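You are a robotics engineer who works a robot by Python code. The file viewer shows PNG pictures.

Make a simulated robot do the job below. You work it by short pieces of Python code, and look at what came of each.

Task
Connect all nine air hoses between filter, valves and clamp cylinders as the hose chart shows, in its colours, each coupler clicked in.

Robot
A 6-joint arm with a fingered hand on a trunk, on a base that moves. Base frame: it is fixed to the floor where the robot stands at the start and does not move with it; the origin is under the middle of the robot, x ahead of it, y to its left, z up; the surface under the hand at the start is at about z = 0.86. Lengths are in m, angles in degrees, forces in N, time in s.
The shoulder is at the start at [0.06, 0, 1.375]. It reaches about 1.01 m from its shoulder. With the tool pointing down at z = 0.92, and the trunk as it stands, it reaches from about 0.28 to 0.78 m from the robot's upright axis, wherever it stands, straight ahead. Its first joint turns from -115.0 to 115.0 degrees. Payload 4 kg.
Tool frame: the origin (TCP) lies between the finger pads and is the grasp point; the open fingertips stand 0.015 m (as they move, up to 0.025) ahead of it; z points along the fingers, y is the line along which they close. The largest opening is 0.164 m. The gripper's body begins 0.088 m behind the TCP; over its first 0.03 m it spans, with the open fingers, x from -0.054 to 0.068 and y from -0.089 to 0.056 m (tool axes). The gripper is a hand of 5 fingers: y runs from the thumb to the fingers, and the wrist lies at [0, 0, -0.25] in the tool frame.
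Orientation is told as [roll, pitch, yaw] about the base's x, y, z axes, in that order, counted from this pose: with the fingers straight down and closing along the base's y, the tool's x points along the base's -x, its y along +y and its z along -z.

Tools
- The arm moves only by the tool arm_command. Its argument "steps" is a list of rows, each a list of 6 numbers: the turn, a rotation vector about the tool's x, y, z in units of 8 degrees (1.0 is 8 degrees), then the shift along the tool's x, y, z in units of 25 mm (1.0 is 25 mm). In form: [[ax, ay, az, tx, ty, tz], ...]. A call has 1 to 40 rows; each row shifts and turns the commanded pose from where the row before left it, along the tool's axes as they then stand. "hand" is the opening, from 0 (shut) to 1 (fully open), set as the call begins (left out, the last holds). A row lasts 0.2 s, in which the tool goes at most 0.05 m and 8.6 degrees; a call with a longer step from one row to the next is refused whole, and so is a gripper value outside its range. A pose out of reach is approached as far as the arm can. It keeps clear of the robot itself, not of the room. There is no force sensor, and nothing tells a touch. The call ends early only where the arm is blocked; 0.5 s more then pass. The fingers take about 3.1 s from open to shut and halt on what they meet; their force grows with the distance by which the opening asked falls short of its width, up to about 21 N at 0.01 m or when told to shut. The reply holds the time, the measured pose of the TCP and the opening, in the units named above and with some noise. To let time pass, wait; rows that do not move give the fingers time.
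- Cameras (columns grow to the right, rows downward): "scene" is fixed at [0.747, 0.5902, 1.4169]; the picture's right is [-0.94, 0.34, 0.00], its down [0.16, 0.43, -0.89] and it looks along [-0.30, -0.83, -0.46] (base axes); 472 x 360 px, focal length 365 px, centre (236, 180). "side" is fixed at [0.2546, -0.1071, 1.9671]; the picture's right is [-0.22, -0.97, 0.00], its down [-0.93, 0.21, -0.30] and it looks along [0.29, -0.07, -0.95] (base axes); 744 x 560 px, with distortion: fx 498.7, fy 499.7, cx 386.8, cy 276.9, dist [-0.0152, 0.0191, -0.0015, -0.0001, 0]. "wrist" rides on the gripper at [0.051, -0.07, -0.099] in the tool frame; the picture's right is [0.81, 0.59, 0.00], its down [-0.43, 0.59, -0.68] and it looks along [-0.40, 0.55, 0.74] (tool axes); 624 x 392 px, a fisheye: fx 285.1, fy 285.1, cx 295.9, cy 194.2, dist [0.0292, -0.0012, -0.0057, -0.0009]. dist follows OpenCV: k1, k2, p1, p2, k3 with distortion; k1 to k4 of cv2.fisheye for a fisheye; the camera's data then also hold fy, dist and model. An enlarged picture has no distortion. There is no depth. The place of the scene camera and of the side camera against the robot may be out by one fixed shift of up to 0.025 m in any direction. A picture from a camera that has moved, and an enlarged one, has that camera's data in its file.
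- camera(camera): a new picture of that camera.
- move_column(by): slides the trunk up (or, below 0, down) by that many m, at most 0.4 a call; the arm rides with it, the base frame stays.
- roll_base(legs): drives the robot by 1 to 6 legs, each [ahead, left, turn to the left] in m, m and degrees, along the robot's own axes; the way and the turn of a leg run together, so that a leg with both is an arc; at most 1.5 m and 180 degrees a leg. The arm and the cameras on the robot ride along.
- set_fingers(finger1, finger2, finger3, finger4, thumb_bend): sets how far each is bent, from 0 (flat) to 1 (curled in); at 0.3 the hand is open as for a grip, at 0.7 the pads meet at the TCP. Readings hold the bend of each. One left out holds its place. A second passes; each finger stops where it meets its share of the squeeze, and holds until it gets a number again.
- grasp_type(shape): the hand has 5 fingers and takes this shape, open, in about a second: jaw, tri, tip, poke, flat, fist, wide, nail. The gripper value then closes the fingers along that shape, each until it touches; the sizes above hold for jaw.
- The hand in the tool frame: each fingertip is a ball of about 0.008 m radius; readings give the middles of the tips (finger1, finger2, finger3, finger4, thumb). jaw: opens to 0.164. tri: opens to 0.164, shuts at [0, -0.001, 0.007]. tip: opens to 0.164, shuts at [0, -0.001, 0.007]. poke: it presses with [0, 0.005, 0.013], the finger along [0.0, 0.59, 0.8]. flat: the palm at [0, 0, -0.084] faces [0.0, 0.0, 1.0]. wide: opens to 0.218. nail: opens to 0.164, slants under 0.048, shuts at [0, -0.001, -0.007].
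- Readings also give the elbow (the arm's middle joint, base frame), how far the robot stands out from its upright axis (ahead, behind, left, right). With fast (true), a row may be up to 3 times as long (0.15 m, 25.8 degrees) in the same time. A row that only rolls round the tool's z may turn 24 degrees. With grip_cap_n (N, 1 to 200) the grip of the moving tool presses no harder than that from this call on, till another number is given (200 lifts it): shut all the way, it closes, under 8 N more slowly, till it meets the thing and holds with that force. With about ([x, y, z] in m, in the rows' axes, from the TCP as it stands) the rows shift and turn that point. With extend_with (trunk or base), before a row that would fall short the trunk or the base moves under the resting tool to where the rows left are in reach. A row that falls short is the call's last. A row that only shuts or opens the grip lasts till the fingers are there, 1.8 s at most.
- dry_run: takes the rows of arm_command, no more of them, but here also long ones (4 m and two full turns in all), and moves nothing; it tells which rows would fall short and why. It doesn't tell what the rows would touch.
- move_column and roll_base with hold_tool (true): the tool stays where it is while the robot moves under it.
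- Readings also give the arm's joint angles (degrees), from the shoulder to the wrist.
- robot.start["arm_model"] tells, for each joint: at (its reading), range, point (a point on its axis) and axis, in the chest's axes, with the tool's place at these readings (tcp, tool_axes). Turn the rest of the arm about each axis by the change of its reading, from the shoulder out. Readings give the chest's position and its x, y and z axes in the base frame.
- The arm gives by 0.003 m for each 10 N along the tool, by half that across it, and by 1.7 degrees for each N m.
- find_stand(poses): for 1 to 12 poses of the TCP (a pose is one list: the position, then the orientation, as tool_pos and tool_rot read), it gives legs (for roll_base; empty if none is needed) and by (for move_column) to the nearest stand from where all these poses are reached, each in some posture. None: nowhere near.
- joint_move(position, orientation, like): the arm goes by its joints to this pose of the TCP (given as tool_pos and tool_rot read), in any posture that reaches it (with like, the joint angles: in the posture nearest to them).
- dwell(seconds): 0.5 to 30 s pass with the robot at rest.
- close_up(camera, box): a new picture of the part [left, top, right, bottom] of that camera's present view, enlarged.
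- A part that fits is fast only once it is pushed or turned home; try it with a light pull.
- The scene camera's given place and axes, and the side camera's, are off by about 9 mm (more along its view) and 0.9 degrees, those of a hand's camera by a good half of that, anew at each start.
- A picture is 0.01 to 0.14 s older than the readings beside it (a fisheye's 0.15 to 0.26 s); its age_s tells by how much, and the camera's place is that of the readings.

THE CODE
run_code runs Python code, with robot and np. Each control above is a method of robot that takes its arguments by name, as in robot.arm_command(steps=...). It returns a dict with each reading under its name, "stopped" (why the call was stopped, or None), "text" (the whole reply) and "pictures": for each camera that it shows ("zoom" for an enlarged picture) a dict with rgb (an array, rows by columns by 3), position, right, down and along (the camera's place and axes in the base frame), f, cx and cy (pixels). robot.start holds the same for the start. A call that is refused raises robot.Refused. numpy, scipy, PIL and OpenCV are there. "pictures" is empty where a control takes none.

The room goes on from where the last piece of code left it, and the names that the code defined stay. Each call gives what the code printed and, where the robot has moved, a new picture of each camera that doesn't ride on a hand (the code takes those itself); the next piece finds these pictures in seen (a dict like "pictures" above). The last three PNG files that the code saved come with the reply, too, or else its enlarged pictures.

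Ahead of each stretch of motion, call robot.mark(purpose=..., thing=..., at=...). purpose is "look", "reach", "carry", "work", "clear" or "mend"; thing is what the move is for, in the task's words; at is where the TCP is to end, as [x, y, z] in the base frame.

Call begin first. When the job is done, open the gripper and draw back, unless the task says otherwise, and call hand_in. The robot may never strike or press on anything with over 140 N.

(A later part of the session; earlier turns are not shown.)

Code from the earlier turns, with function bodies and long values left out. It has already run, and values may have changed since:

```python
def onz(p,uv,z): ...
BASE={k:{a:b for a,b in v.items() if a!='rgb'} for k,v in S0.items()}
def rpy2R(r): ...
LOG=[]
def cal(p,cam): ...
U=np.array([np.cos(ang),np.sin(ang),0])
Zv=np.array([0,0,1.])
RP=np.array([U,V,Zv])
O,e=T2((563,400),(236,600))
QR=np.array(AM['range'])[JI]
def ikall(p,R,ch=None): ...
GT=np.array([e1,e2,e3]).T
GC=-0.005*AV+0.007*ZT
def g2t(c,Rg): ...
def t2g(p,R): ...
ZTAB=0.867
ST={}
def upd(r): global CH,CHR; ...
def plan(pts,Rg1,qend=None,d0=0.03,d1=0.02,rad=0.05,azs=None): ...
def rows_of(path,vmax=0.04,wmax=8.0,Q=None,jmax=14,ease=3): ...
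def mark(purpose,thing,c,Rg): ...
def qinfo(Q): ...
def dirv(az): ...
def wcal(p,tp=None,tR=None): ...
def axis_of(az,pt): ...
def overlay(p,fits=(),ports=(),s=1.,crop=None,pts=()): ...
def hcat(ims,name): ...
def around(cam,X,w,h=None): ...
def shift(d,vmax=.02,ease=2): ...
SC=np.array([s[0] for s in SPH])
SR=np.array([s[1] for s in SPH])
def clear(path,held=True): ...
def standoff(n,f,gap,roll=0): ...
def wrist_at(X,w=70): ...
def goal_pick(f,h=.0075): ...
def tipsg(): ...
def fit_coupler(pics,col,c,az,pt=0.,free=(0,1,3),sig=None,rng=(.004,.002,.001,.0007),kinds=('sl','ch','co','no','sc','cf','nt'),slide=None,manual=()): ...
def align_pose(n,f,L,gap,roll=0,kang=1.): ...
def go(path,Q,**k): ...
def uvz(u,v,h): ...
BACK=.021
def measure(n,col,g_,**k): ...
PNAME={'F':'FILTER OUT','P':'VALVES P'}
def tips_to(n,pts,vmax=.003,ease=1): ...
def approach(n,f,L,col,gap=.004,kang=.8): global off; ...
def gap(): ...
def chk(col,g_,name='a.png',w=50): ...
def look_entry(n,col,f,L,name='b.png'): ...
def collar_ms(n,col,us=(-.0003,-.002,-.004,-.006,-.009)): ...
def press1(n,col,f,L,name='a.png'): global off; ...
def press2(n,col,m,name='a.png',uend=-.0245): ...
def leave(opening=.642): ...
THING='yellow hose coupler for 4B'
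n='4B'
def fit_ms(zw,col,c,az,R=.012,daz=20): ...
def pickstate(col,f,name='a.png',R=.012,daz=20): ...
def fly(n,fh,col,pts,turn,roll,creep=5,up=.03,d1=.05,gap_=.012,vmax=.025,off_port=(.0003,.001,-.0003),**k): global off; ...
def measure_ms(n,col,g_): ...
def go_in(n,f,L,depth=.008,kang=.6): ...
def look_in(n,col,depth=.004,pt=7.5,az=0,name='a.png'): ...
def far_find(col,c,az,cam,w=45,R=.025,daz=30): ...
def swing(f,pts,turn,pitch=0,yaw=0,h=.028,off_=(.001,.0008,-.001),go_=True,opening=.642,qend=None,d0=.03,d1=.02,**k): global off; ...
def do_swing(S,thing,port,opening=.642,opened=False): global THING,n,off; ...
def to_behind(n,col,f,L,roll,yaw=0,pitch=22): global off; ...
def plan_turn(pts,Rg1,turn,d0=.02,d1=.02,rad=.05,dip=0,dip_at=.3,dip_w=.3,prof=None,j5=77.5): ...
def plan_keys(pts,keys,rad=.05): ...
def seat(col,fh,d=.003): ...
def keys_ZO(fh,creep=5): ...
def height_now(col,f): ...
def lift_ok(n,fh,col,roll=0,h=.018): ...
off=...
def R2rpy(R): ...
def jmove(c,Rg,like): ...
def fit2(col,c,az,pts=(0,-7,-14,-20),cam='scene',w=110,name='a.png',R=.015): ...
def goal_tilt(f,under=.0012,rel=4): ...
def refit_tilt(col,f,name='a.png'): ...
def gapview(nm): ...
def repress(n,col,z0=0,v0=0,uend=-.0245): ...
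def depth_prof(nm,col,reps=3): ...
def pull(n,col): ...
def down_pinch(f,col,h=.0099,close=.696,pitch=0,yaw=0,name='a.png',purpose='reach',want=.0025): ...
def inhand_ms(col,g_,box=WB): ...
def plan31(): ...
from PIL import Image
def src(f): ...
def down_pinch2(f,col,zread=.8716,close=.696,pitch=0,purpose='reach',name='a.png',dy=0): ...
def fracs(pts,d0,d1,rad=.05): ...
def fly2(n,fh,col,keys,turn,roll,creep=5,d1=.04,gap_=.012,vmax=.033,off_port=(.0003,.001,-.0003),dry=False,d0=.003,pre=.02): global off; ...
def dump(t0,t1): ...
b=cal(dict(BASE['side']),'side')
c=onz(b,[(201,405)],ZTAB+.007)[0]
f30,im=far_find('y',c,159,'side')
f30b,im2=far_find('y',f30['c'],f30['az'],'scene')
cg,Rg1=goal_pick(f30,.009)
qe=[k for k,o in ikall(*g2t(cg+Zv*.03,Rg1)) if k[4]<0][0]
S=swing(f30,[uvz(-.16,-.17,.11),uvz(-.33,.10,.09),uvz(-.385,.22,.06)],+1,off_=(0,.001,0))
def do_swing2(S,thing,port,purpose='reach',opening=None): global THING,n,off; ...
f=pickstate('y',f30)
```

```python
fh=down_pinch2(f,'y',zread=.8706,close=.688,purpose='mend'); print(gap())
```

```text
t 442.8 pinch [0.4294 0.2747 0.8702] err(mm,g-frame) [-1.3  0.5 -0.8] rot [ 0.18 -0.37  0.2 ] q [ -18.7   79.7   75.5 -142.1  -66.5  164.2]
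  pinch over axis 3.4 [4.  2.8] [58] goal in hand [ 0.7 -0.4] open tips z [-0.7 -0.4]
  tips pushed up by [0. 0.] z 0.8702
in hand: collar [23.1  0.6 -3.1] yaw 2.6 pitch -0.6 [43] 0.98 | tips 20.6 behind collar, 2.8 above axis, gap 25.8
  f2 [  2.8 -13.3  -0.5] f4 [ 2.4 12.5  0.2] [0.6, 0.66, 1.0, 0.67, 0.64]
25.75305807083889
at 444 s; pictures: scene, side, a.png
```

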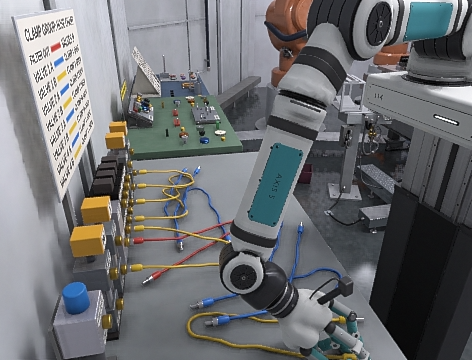

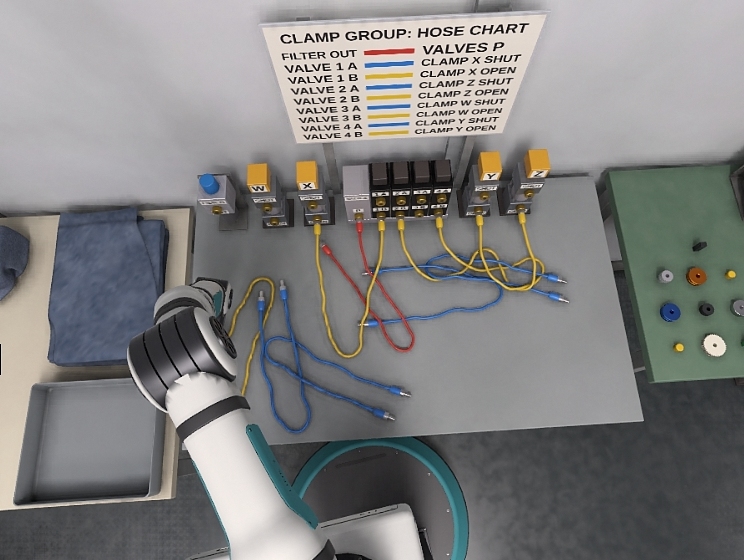

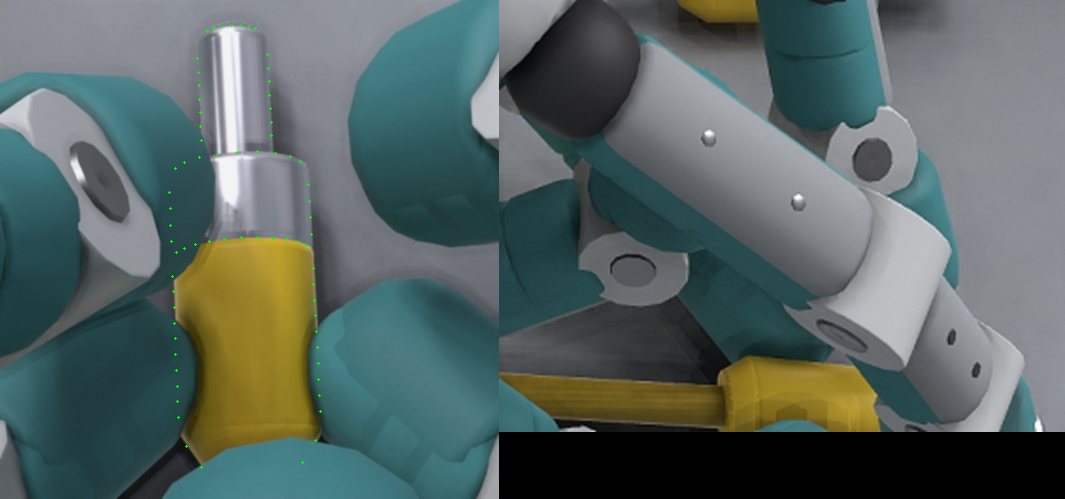

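```python
fh,ok=lift_ok(n,fh,'y',0); print(ok,gap())
```

```text
t 445.2 pinch [0.4301 0.2757 0.8875] err(mm,g-frame) [-1.3 -0.6 -1.5] rot [ 0.14 -0.29  0.16] q [ -18.6   76.9   77.9 -142.2  -66.7  164.4]
in hand: collar [23.7  0.2 -4.8] yaw 2.0 pitch 2.2 [40] 0.96 | tips 22.0 behind collar, 6.2 above axis, gap 26.2
  f2 [  1.8 -13.4   0.2] f4 [ 1.  12.8  1. ] [0.6, 0.67, 1.0, 0.67, 0.64]
True 26.226132006073637
at 445 s; pictures: scene, side, b.png
```

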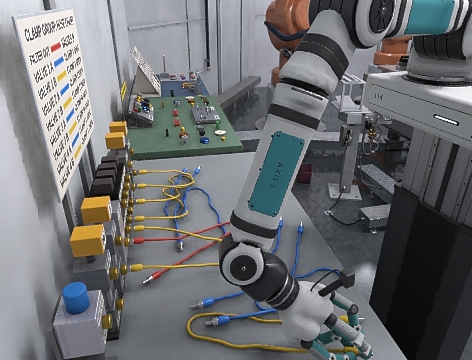

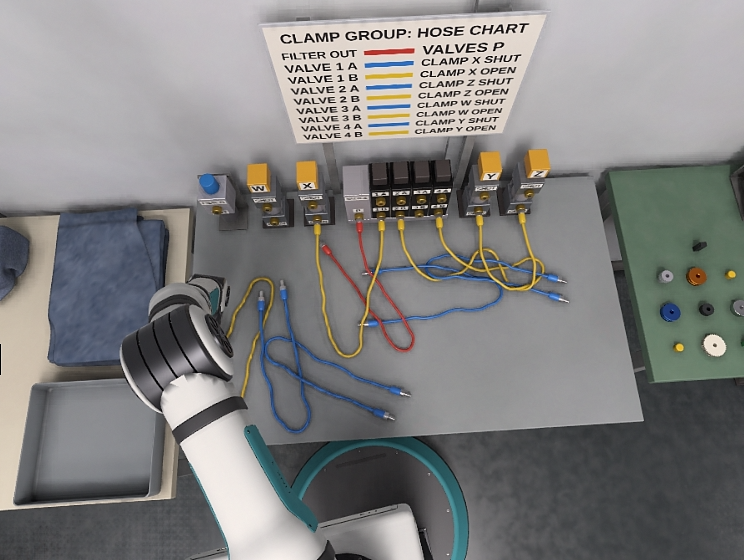

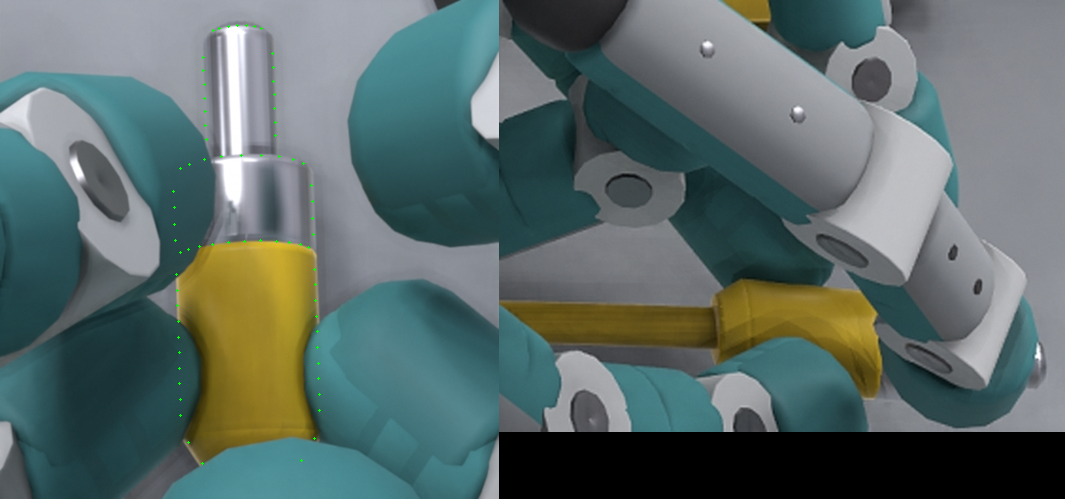

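```python
def fly2(n,fh,col,keys,turn,roll,creep=5,d1=.04,gap_=.012,vmax=.03,wmax=8,off_port=(.0003,.001,-.0003),dry=False,d0=.003,pre=.02,split=None):
    """keys: (u,v,h,az); the hold is checked at key number split"""
    global off
    from scipy.interpolate import PchipInterpolator
    g_=dict(fh); g_['pt']=fh['pt']+creep; g_['c']=fh['c']+Zv*.0015*creep/5
    off_=np.array(off_port); c1,Rg1=standoff(n,g_,gap_,roll); c1=c1-off_; cc,Rg=t2g(ST['cp'],ST['cR'])
    pts=[uvz(*k[:3]) for k in keys]+[c1-U*pre,c1]; x=fracs(pts,d0,d1)[:len(keys)]
    a0=np.degrees(np.arctan2(Rg[1,0],Rg[0,0])); a1=np.degrees(np.arctan2(Rg1[1,0],Rg1[0,0])); da=(a1-a0+180)%360-180
    if turn*da<0: da+=turn*360
    K=[(xx,k[3]) for xx,k in zip(x,keys) if k[3] is not None and 0<xx<1]; az=np.unwrap(np.radians([a0]+[k[1] for k in K])); t=np.degrees(az-az[0])/da
    xs=np.linspace(0,1,200); prof=(xs,PchipInterpolator([0]+[k[0] for k in K]+[1],list(t)+[1])(xs))
    path,Q=plan_turn(pts,Rg1,turn,d0=d0,d1=d1,prof=prof); qinfo(Q)
    if dry: clear(path); print('rows',len(rows_of(path,Q=Q,vmax=vmax,wmax=wmax))); print(np.round(Q[::max(1,len(Q)//10)]).astype(int)); return
    mark('carry',THING,c1,Rg1)
    if split is not None:
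        i=int(np.argmin([np.linalg.norm(p+R@GC-pts[split]) for p,R in path])); go(path[:i+1],Q[:i+1],vmax=vmax,wmax=wmax,ease=2); tipsg(); print('gap %.1f'%gap())
        if gap()<23.5: print('NOT HELD'); return None,None
        path,Q=path[i:],Q[i:]
    go(path,Q,vmax=vmax,wmax=wmax); tipsg(); off=off_; print('gap %.1f'%gap())
    return measure_ms(n,col,g_)
fh['c'][2]=-.0035; fh['pt']=1.
K30=[(-.38,.272,.04,102),(-.335,.28,.048,50),(-.255,.272,.06,5),(-.17,.21,.09,-22),(-.135,.10,.10,-40),(-.14,-.06,.10,-42),(-.125,-.20,.08,-22)]
fly2(n,fh,'y',K30,-1,-3,dry=True,creep=4)
f,L=fly2(n,fh,'y',K30,-1,-3,creep=4,split=2,vmax=.032)
```

```text
turn -161 length 0.75 dip 0.0
q min [ -37.   56.   78. -142.  -66.  106.] max [ 28.  77. 122.  95. -26. 164.] end [ 27.  67.  95. -20. -26. 148.] ok True
max u (mm) [-157. -281. -213. -152. -112.  -93.  -92.  -93.  -89.  -72.  -11.] worst -11
min h (mm) [18. 39. 52. 71. 83. 88. 89. 87. 78. 62. 41.] worst 18
nose pitch [0, -3, -4, -5, -6, -6, -6, -6, -6, -5, -5]
rows 41
[[ -19   77   78 -142  -66  164]
 [ -27   62  122  -16  -49  140]
 [ -37   61  113   42  -38  134]
 [ -34   60  104   74  -36  116]
 [ -28   60   99   92  -39  107]
 [ -21   59  101   92  -39  107]
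 [ -14   57  107   81  -37  114]
 [  -5   56  111   68  -36  120]
 [   8   57  114   37  -35  131]
 [  23   60  110   -1  -33  139]]
turn -161 length 0.75 dip 0.0
q min [ -37.   56.   78. -142.  -66.  106.] max [ 28.  77. 122.  95. -26. 164.] end [ 27.  67.  95. -20. -26. 148.] ok True
t 449.5 pinch [0.5555 0.2588 0.9217] err(mm,g-frame) [ 0.9 -0.4 -1.1] rot [0.   0.25 0.09] q [-37.1  60.5 114.2  35.6 -39.3 135.7]
  f2 [  1.5 -13.3   1.8] f4 [-0.1 11.5  0.7] [0.6, 0.67, 1.0, 0.67, 0.64]
gap 24.9
t 455.2 pinch [ 0.6715 -0.2732  0.9115] err(mm,g-frame) [-1.6  0.2 -2. ] rot [ 0.02  0.19 -0.26] q [ 27.2  66.5  95.7 -19.  -26.  147.7]
  f2 [  0.8 -11.2   1.7] f4 [ 0.2 11.5  1.9] [0.6, 0.69, 1.0, 0.69, 0.64]
gap 22.7
scene tie [-0.6 -0.1  0.1] 16 0.09
cam shift [-1.5 -3.3 -0.4] slide 0.0 | tip u,v,z [-14.3  -3.1  -0.5] yaw 0.2 pitch 0.0 sd [0.78 3.18 1.9  5.89 5.93 2.5 ] [0, 2] 1.0 | in hand [22.9  0.2 -2.5] 2.3 5.0
at 455 s; pictures: scene, side, a.png
```

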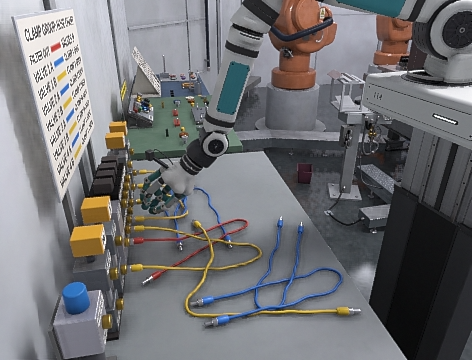

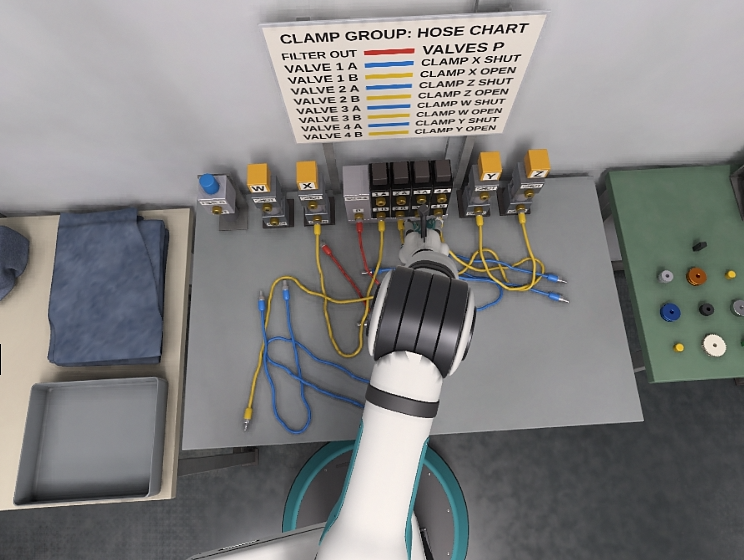

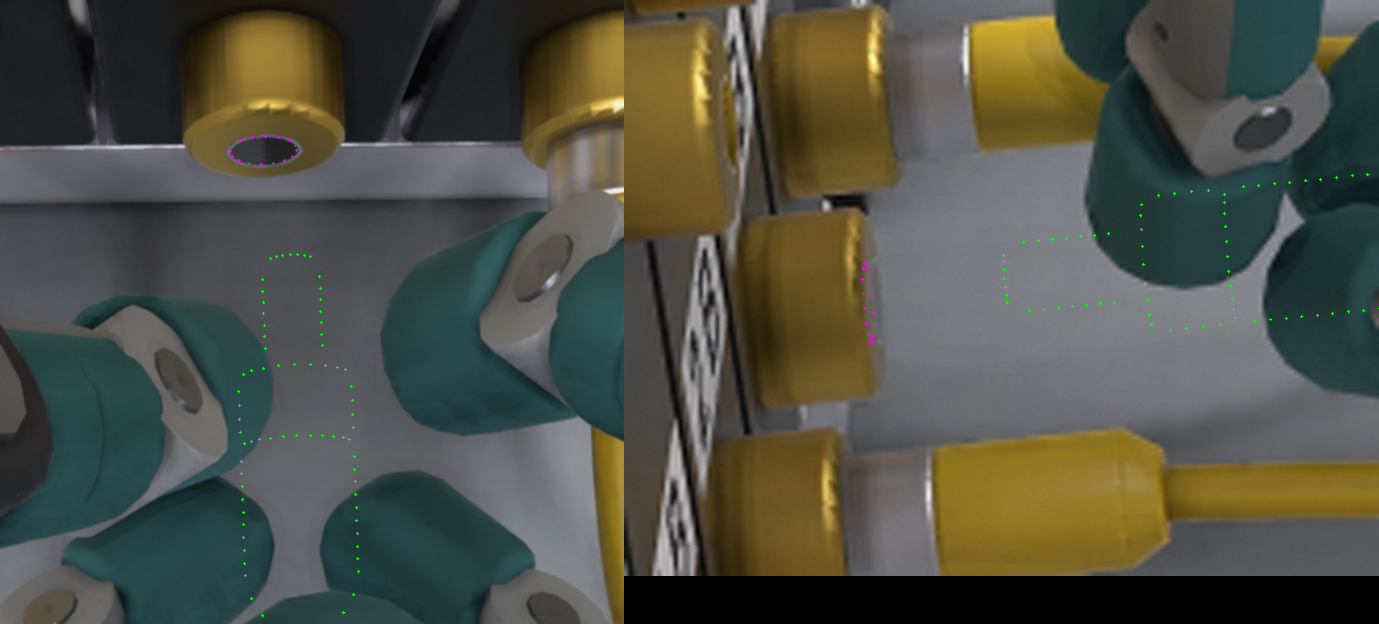

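```python
sc=cal(dict(BASE['scene']),'scene'); c=onz(sc,[(193,221)],ZTAB+.007)[0]; print(RP@(c-O))
a=around('scene',c,110); w=robot.camera(camera='wrist')['pictures']['wrist']['rgb']
hcat([overlay(a,s=1.8),Image.fromarray(w).resize((936,588))],'a.png')
hcat([overlay(around('side',uvz(-.2,.05,0),170),s=1.3)],'b.png')
```

```text
[-0.1587 -0.2194 -0.1155]
at 455 s; pictures: a.png, b.png
```

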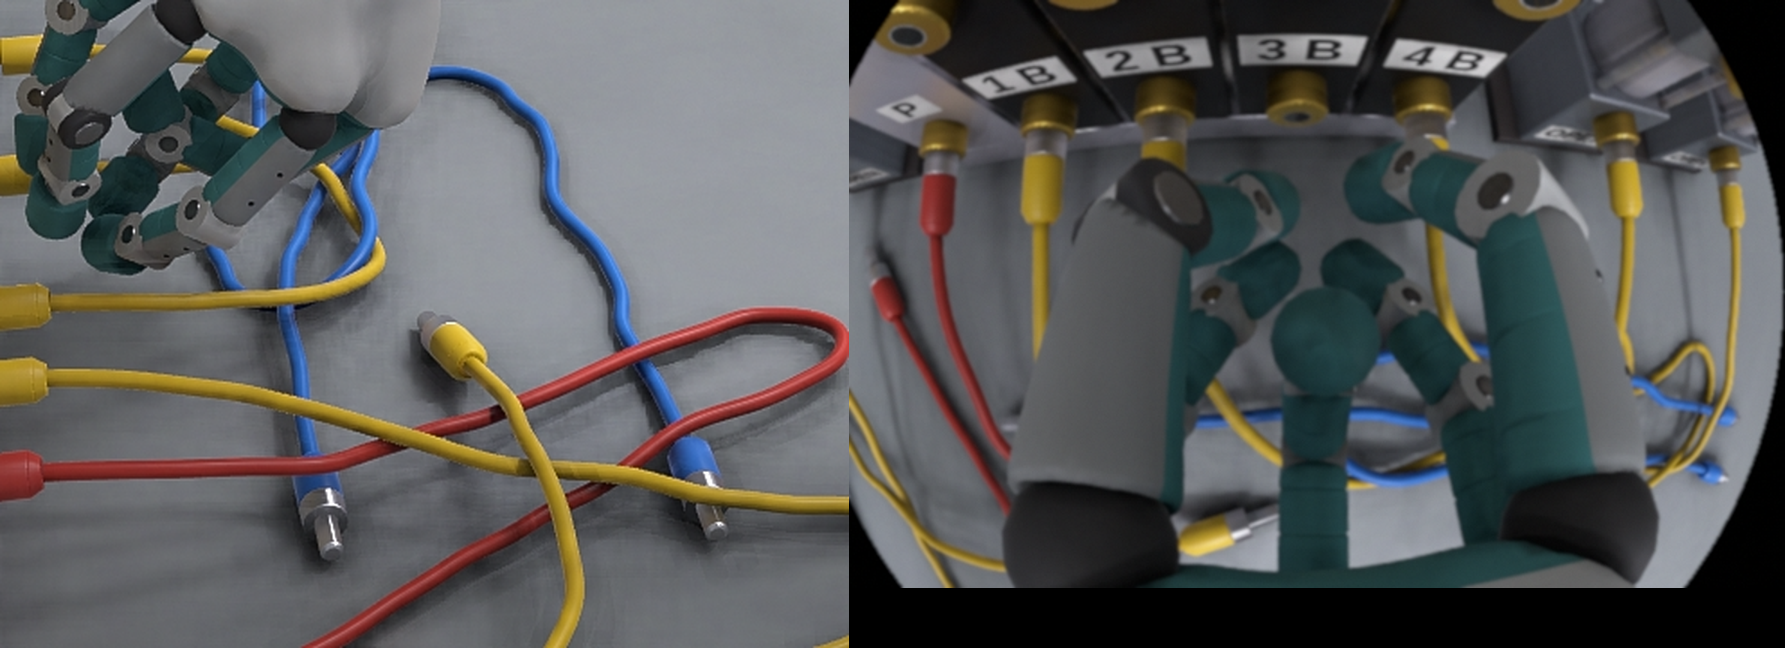

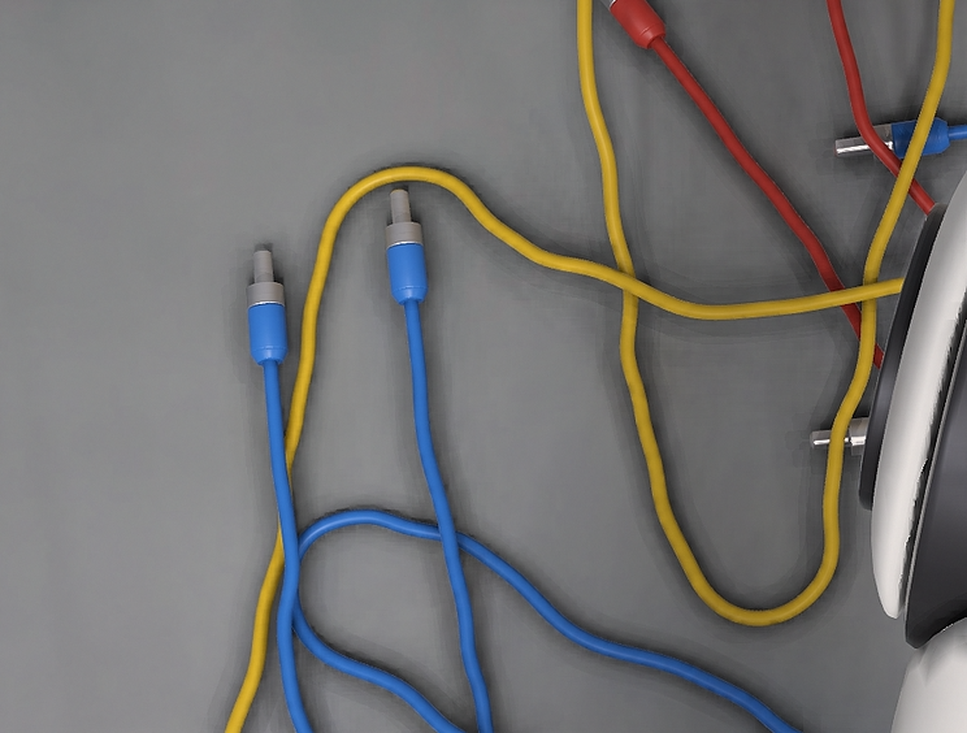

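```python
c0=onz(sc,[(195.3,223.2)],ZTAB+.009)[0]
best=None; scz=around('scene',c0,36); z=wrist_at(c0,90); zw=wcal(z,ST['cp']+off,ST['cR'])
for az in (-55,-65,-75):
  for p_ in (-8,-16):
    for dx in (0,-.006,.006):
      for dy in (0,-.004,.004):
        try: g=fit_coupler([zw,scz],'y',c0+dirv(az)*dx+dirv(az+90)*dy,az,p_,free=(0,1,2,3,4),sig=(.004,.004,.002,6,5),slide=.003)
        except Exception as e: continue
        s=sum(g['n'])*g['inl']
        if best is None or s>best[0]: best=(s,g)
f=best[1]; print(np.round(RP@(f['c']-O),4),(f['c'][2]-ZTAB),f['az'],f['pt'],f['n'],f['inl'])
hcat([overlay(zw,[f],s=.9),overlay(scz,[f],s=1.5)],'a.png')
```

```text
[-0.1625 -0.2119 -0.1177] 0.004888178691337175 -83.97419525052598 -9.94144127653381 [53, 12] 0.9577464788732394
at 455 s; pictures: a.png
```

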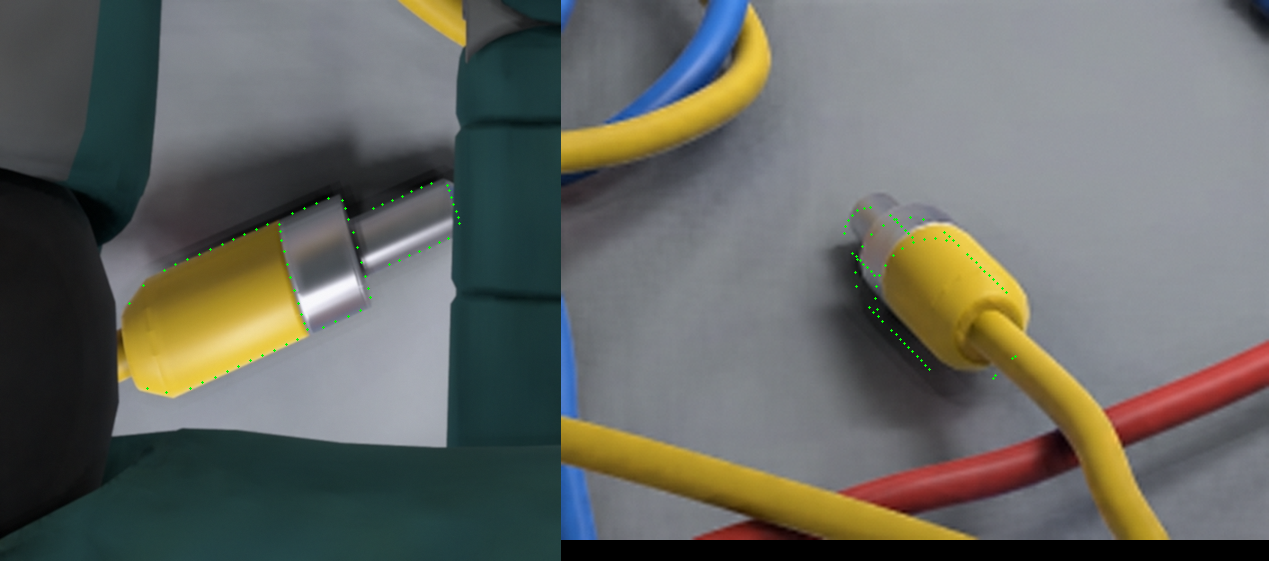

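```python
f['c']=uvz(-.165,-.213,.008); f['az']=-82.; f['pt']=-13.
cg,Rg1=goal_tilt(f); cc,Rg=t2g(ST['cp'],ST['cR']); o=np.array([.0005,.001,-.0005])
path,Q=plan_turn([uvz(-.10,-.225,.068),cg-o+Zv*.03],Rg1,-1,d0=.02,d1=.005); qinfo(Q); clear(path,False)
do_swing2((path,Q,cg,Rg1,o),THING,'3B','mend',.644)
f=fit2('y',f['c'],f['az'],pts=(-8,-14,-20))
g=refit_tilt('y',f,'b.png')
```

```text
turn -70 length 0.13 dip 0.0
q min [  6.  62.  95. -19. -38. 118.] max [ 27.  67. 106.  96. -26. 148.] end [  6.  65. 100.  95. -38. 119.] ok True
max u (mm) [ -16.  -28.  -39.  -49.  -59.  -68.  -78.  -90. -100. -111. -123.] worst -16
min h (mm) [41. 45. 48. 50. 51. 50. 48. 45. 41. 37. 33.] worst 33
nose pitch [-5, -5, -5, -5, -6, -7, -7, -8, -8, -9, -9]
t 459.7 pinch [ 0.5617 -0.2096  0.9031] err(mm,g-frame) [0.7 0.2 0.2] rot [-0.03 -0.18  0.21] q [  6.3  64.9  99.9  94.5 -37.8 119.8]
  f2 [ -0.5 -18.4   0.2] f4 [-1.8 18.5 -0.8] [0.6, 0.64, 1.0, 0.64, 0.64]
y collar uv [-0.1623 -0.2119] h 8.6 az -84.9 pt -10.9 pinch h 12.6 [46, 28] [0.05 0.06 0.12 0.14 0.42 0.56]
h 8.4 az -84.8 pt -11.3 [46] goal in hand [  4.4   4.  -29.9] read dz 0.6
at 460 s; pictures: scene, side, a.png, b.png
```

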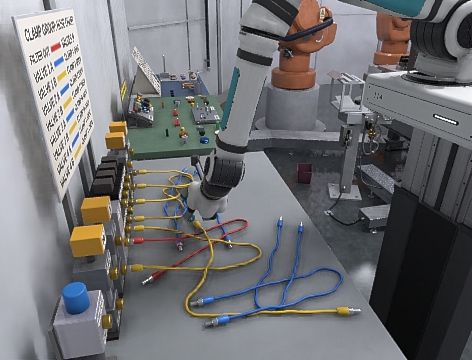

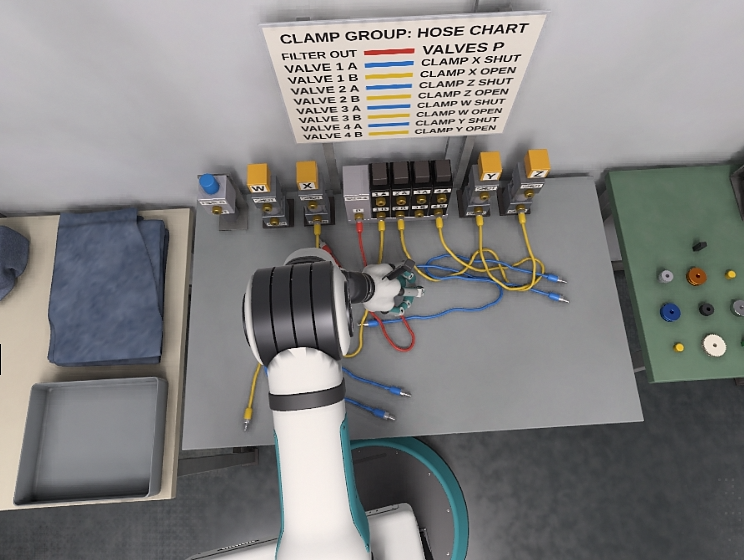

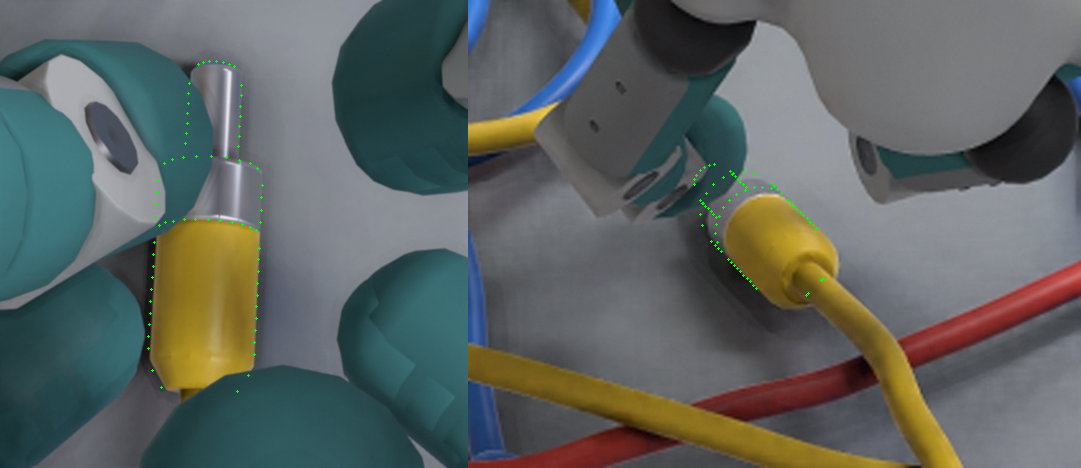

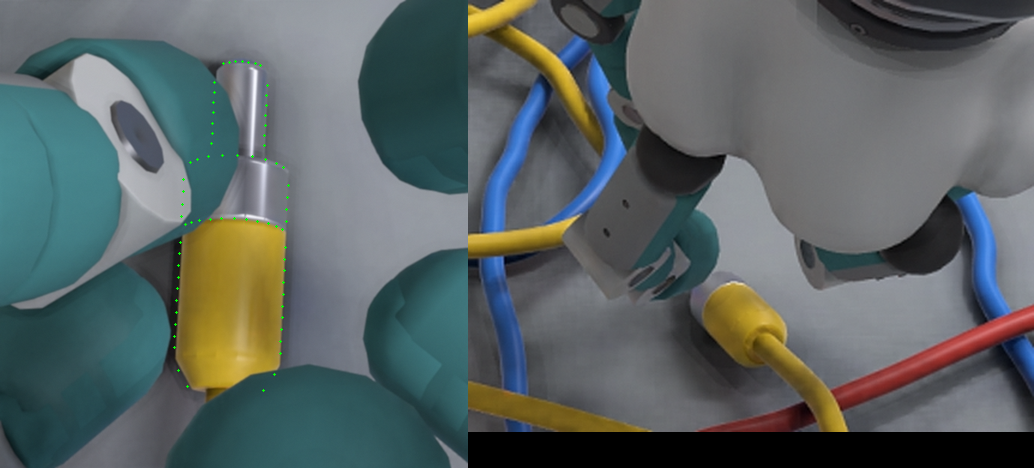

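```python
def down_tilt(g,col,close=.696,under=.0012,purpose='reach',name='a.png',rel=4):
    cg,Rg1=goal_tilt(g,under,rel); mark(purpose,THING,cg,Rg1)
    path,Q=plan([cg-off+Zv*.013,cg-off],Rg1,d0=0,d1=.009,rad=.004); go(path,Q,vmax=.008,wmax=4); tipsg()
    g2=refit_tilt(col,g,'b.png'); cc,Rg=t2g(ST['cp']+off,ST['cR']); d=Rg.T@(goal_tilt(g2,under,rel)[0]-cc)
    if g2['n'][0]>30 and (abs(d[1])>.0022 or abs(d[0])>.0035 or d[2]<-.0018): shift(Rg@d*.8,vmax=.004,ease=1)
    upd(robot.set_fingers(finger2=close,finger4=close)); a=Rg1.T@axis_of(g['az'],g['pt'])
    return chk(col,dict(c=a*(BACK+.002),az=np.degrees(np.arctan2(a[1],a[0])),pt=np.degrees(np.arcsin(a[2]))),name)
fh=down_tilt(g,'y',purpose='mend'); print(gap())
```

```text
t 461.2 pinch [ 0.5671 -0.2093  0.8721] err(mm,g-frame) [ 1.6  1.7 -0.5] rot [ 0.21  0.18 -0.11] q [  5.5  70.9  93.7  97.4 -40.1 120.6]
  f2 [ -0.5 -18.4   0.2] f4 [-1.8 18.5 -0.8] [0.6, 0.64, 1.0, 0.64, 0.64]
h 8.1 az -85.7 pt -7.5 [63] goal in hand [ 0.1 -0.7 -1.6] read dz -0.2
in hand: collar [23.9 -0.4  0.4] yaw -1.6 pitch 5.3 [43] 0.92 | tips 21.4 behind collar, 1.0 above axis, gap 25.1
  f2 [  3.  -12.6  -1.7] f4 [ 2.1 12.3  0.7] [0.6, 0.66, 1.0, 0.66, 0.64]
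25.077878698167435
at 466 s; pictures: scene, side, b.png, a.png
```

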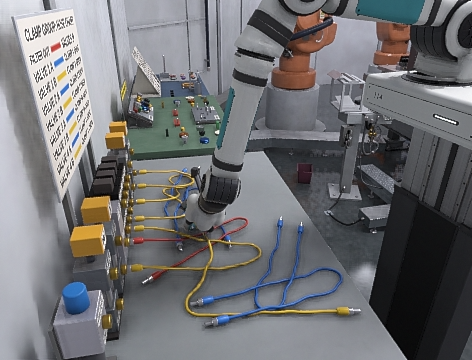

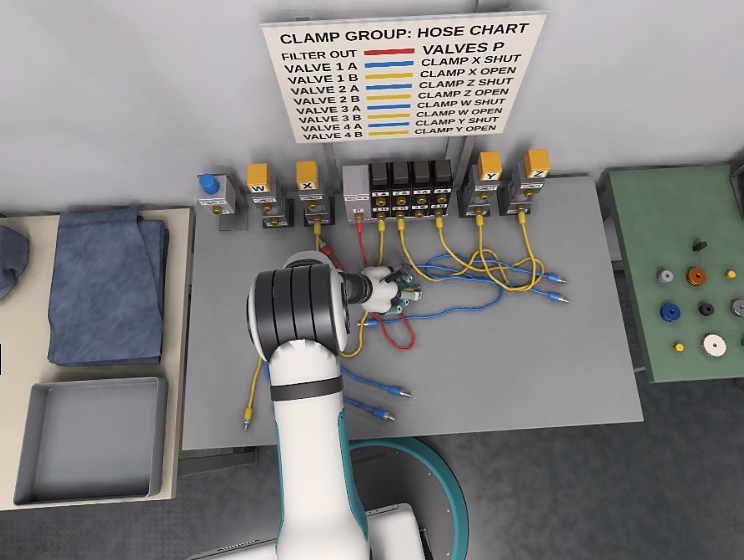

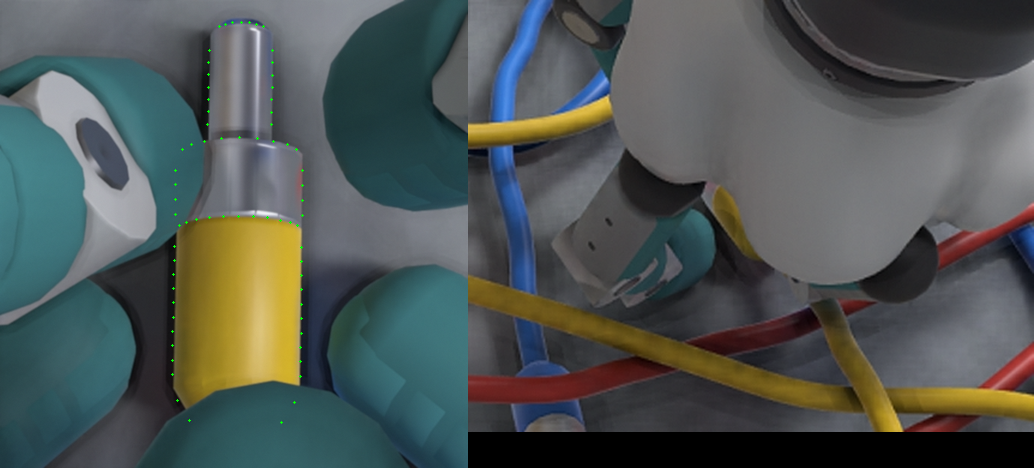

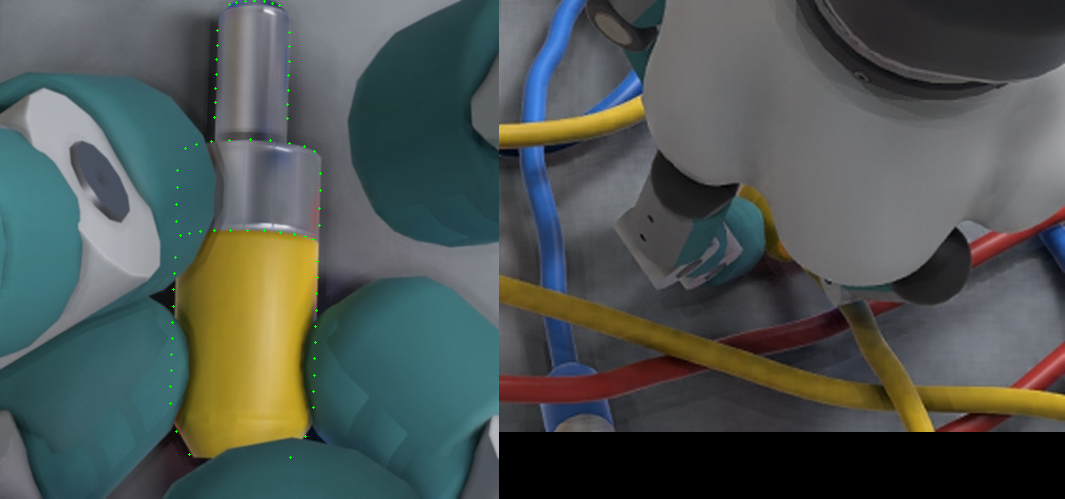

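```python
fh,ok=lift_ok(n,fh,'y',-3); print(ok,gap())
if gap()>24.5 and ok:
    f,L=fly2(n,fh,'y',[(-.155,-.222,.052,-62),(-.115,-.243,.058,-30)],+1,-3,creep=2,vmax=.02,d1=.025)
```

```text
t 467.3 pinch [ 0.5644 -0.2093  0.8888] err(mm,g-frame) [ 1.5 -1.  -1.8] rot [ 0.2   0.18 -0.02] q [  5.5  68.1  96.   97.9 -40.1 119.9]
in hand: collar [23.5  0.2 -2. ] yaw -0.5 pitch 4.4 [39] 0.98 | tips 21.7 behind collar, 4.2 above axis, gap 24.8
  f2 [  1.9 -11.4   1.8] f4 [ 1.3 13.3 -0.8] [0.6, 0.68, 1.0, 0.66, 0.64]
True 24.781848195806543
turn 75 length 0.15 dip 0.0
q min [  5.  62.  95. -27. -40. 120.] max [ 29.  68. 108.  98. -24. 152.] end [ 28.  66.  95. -27. -24. 152.] ok True
t 472.0 pinch [ 0.6722 -0.2753  0.9125] err(mm,g-frame) [-0.8 -0.6 -0.7] rot [-0.08 -0.03  0.12] q [ 28.   66.4  94.5 -26.3 -23.7 152.1]
  f2 [ -0.4 -10.7  -0.8] f4 [ 3.5 13.4 -0.2] [0.6, 0.68, 1.0, 0.66, 0.64]
gap 24.4
scene tie [-0.5 -0.   0.1] 17 0.08
cam shift [-1.2 -2.  -0.3] slide 2.1 | tip u,v,z [-14.8 -11.   -1.9] yaw -15.1 pitch 0.8 sd [0.06 0.06 0.09 0.25 0.48 0.9 ] [40, 20] 0.98 | in hand [22.7 -4.7 -3.6] -15.8 6.2
at 472 s; pictures: scene, side, b.png, a.png
```

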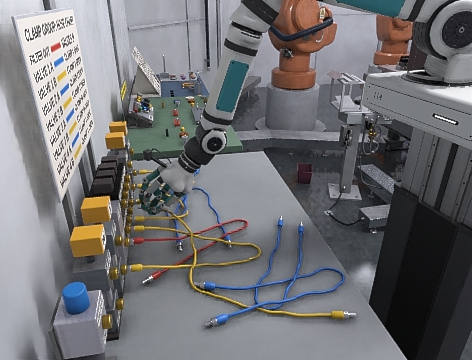

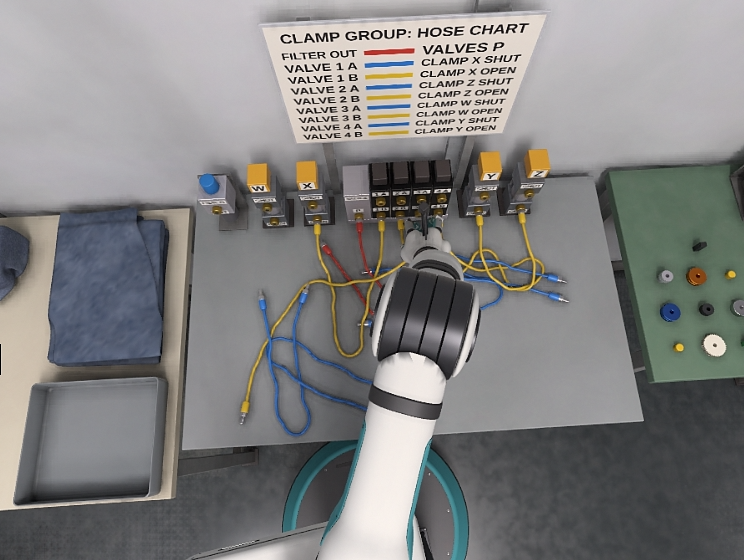

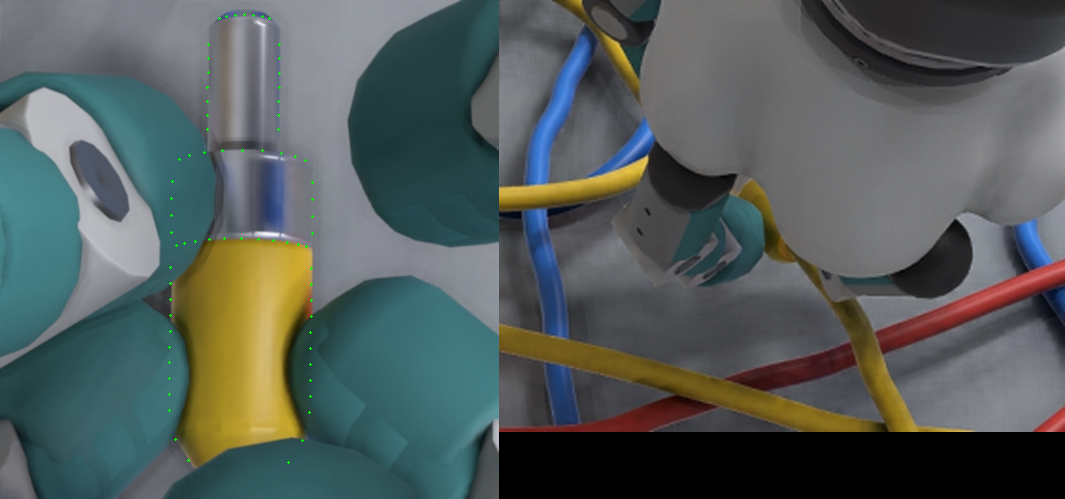

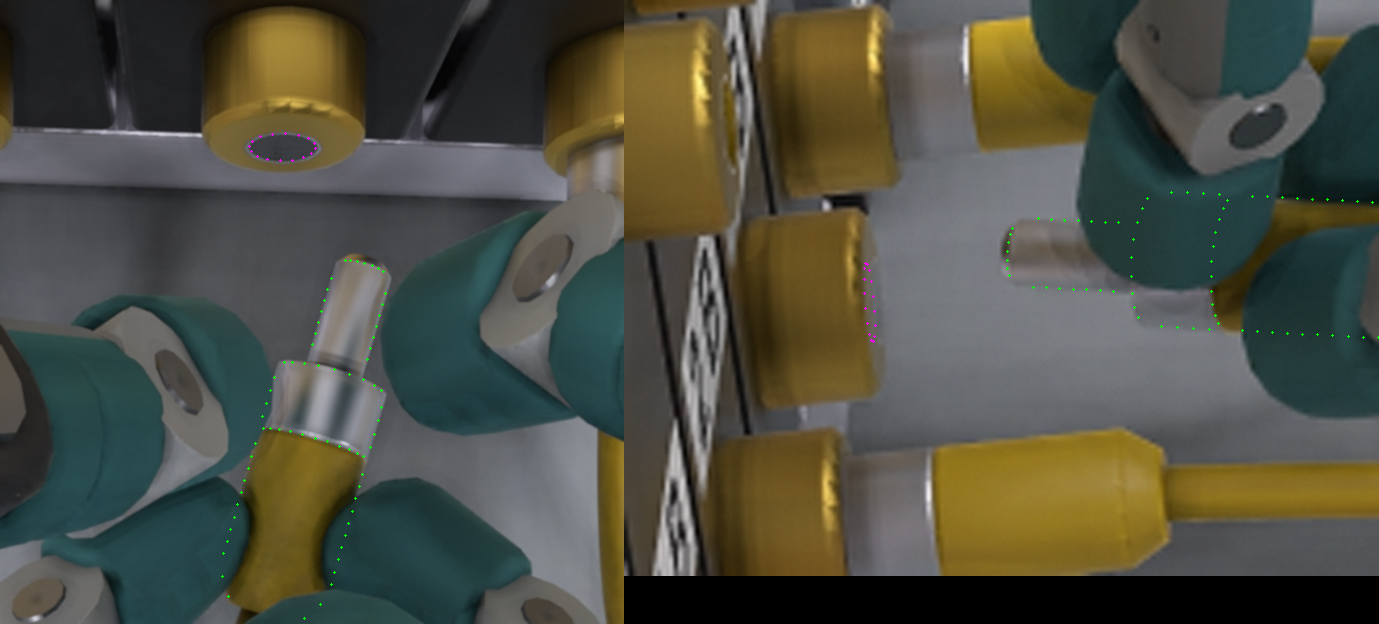

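```python
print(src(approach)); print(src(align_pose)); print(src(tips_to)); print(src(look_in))
c1,Rg1=align_pose(n,f,L,.004,kang=.8); print(ikall(*g2t(c1,Rg1)))
```

```text
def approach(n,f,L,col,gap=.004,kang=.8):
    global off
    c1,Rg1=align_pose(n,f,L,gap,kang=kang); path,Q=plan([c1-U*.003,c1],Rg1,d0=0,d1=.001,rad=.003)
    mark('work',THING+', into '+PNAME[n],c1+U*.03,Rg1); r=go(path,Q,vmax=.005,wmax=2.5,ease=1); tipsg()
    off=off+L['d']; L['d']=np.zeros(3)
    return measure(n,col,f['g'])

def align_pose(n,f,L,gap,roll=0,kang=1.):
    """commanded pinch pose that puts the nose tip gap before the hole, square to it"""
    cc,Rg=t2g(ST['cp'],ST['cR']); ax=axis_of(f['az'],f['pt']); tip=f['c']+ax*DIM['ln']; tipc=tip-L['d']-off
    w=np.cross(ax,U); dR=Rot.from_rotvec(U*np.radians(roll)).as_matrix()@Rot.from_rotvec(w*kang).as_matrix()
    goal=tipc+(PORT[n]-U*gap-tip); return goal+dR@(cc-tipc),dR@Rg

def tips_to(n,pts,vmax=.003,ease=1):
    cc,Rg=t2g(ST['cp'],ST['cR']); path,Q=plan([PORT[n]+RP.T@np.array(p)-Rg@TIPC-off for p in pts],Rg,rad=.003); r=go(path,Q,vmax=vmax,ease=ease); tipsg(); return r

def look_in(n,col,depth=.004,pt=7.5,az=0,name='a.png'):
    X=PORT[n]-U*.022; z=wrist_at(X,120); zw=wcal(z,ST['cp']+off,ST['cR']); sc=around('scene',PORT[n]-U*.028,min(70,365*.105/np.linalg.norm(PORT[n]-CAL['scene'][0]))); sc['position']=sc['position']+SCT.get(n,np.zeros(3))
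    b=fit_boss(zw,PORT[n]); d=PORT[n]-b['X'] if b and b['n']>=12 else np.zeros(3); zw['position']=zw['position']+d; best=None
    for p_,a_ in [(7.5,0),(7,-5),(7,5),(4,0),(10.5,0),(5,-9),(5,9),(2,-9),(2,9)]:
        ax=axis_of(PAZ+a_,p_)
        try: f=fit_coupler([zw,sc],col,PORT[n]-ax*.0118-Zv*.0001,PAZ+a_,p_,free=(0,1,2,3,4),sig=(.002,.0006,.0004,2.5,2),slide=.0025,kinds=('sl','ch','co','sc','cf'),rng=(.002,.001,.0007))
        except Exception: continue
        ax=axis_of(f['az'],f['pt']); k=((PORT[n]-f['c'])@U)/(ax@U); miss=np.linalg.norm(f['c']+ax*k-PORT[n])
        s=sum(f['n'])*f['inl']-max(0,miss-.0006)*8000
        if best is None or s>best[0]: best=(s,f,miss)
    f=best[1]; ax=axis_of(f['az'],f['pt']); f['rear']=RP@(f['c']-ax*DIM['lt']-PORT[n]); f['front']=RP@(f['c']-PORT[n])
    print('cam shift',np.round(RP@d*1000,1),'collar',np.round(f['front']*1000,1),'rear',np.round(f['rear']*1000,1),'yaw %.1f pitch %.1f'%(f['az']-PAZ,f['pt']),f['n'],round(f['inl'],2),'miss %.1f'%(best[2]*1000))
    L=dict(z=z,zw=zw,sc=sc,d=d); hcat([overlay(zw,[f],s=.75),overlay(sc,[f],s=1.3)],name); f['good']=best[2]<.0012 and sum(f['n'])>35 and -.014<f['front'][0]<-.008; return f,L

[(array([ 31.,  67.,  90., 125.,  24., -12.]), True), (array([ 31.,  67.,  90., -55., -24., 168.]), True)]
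at 472 s; pictures: none, as the robot has not moved
```

```python
def approach(n,f,L,col,gap=.004,kang=.8,roll=0):
    global off
    c1,Rg1=align_pose(n,f,L,gap,roll=roll,kang=kang); path,Q=plan([c1-U*.003,c1],Rg1,d0=0,d1=.001,rad=.003)
    mark('work',THING+', into '+PNAME[n],c1+U*.03,Rg1); r=go(path,Q,vmax=.006,wmax=3.5,ease=1); tipsg()
    off=off+L['d']; L['d']=np.zeros(3)
    return measure(n,col,f['g'])
f,L=approach(n,f,L,'y',kang=.8,roll=-4)
good=f['n'][0]>25 and np.abs(f['tip'][1:]).max()<.003 and -.007<f['tip'][0]<-.0012
print(good,gap())
if good:
    go_in(n,f,L,kang=.4); g=look_entry(n,'y',f,L)
```

```text
t 473.8 pinch [ 0.6836 -0.2751  0.915 ] err(mm,g-frame) [ 0.2 -2.2 -0.6] rot [ 0.02 -0.01 -0.14] q [ 29.4  66.8  91.3 -45.4 -22.4 157.6]
  f2 [ -0.7 -10.3  -0.4] f4 [ 3.5 13.4 -0.2] [0.6, 0.68, 1.0, 0.66, 0.64]
scene tie [-0.4 -0.1  0.2] 18 0.15
cam shift [-0.4 -0.9  0. ] slide 2.8 | tip u,v,z [-4.6 -2.9 -0.9] yaw -6.5 pitch -0.5 sd [0.08 0.07 0.08 0.24 0.35 1.01] [36, 18] 1.0 | in hand [22.4 -5.7 -4.4] -19.0 4.9
True 24.017909984009847
t 475.2 pinch [ 0.6941 -0.274   0.9148] err(mm,g-frame) [-1.7  0.  -1.6] rot [ 0.02  0.25 -0.14] q [ 29.5  67.9  88.5 -52.7 -21.9 162.9]
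  f2 [-2.4 -9.1 -1.9] f4 [ 3.5 13.4 -0.2] [0.6, 0.68, 1.0, 0.66, 0.64]
entry: collar u -10.7 [9]
at 475 s; pictures: scene, side, a.png, b.png
```

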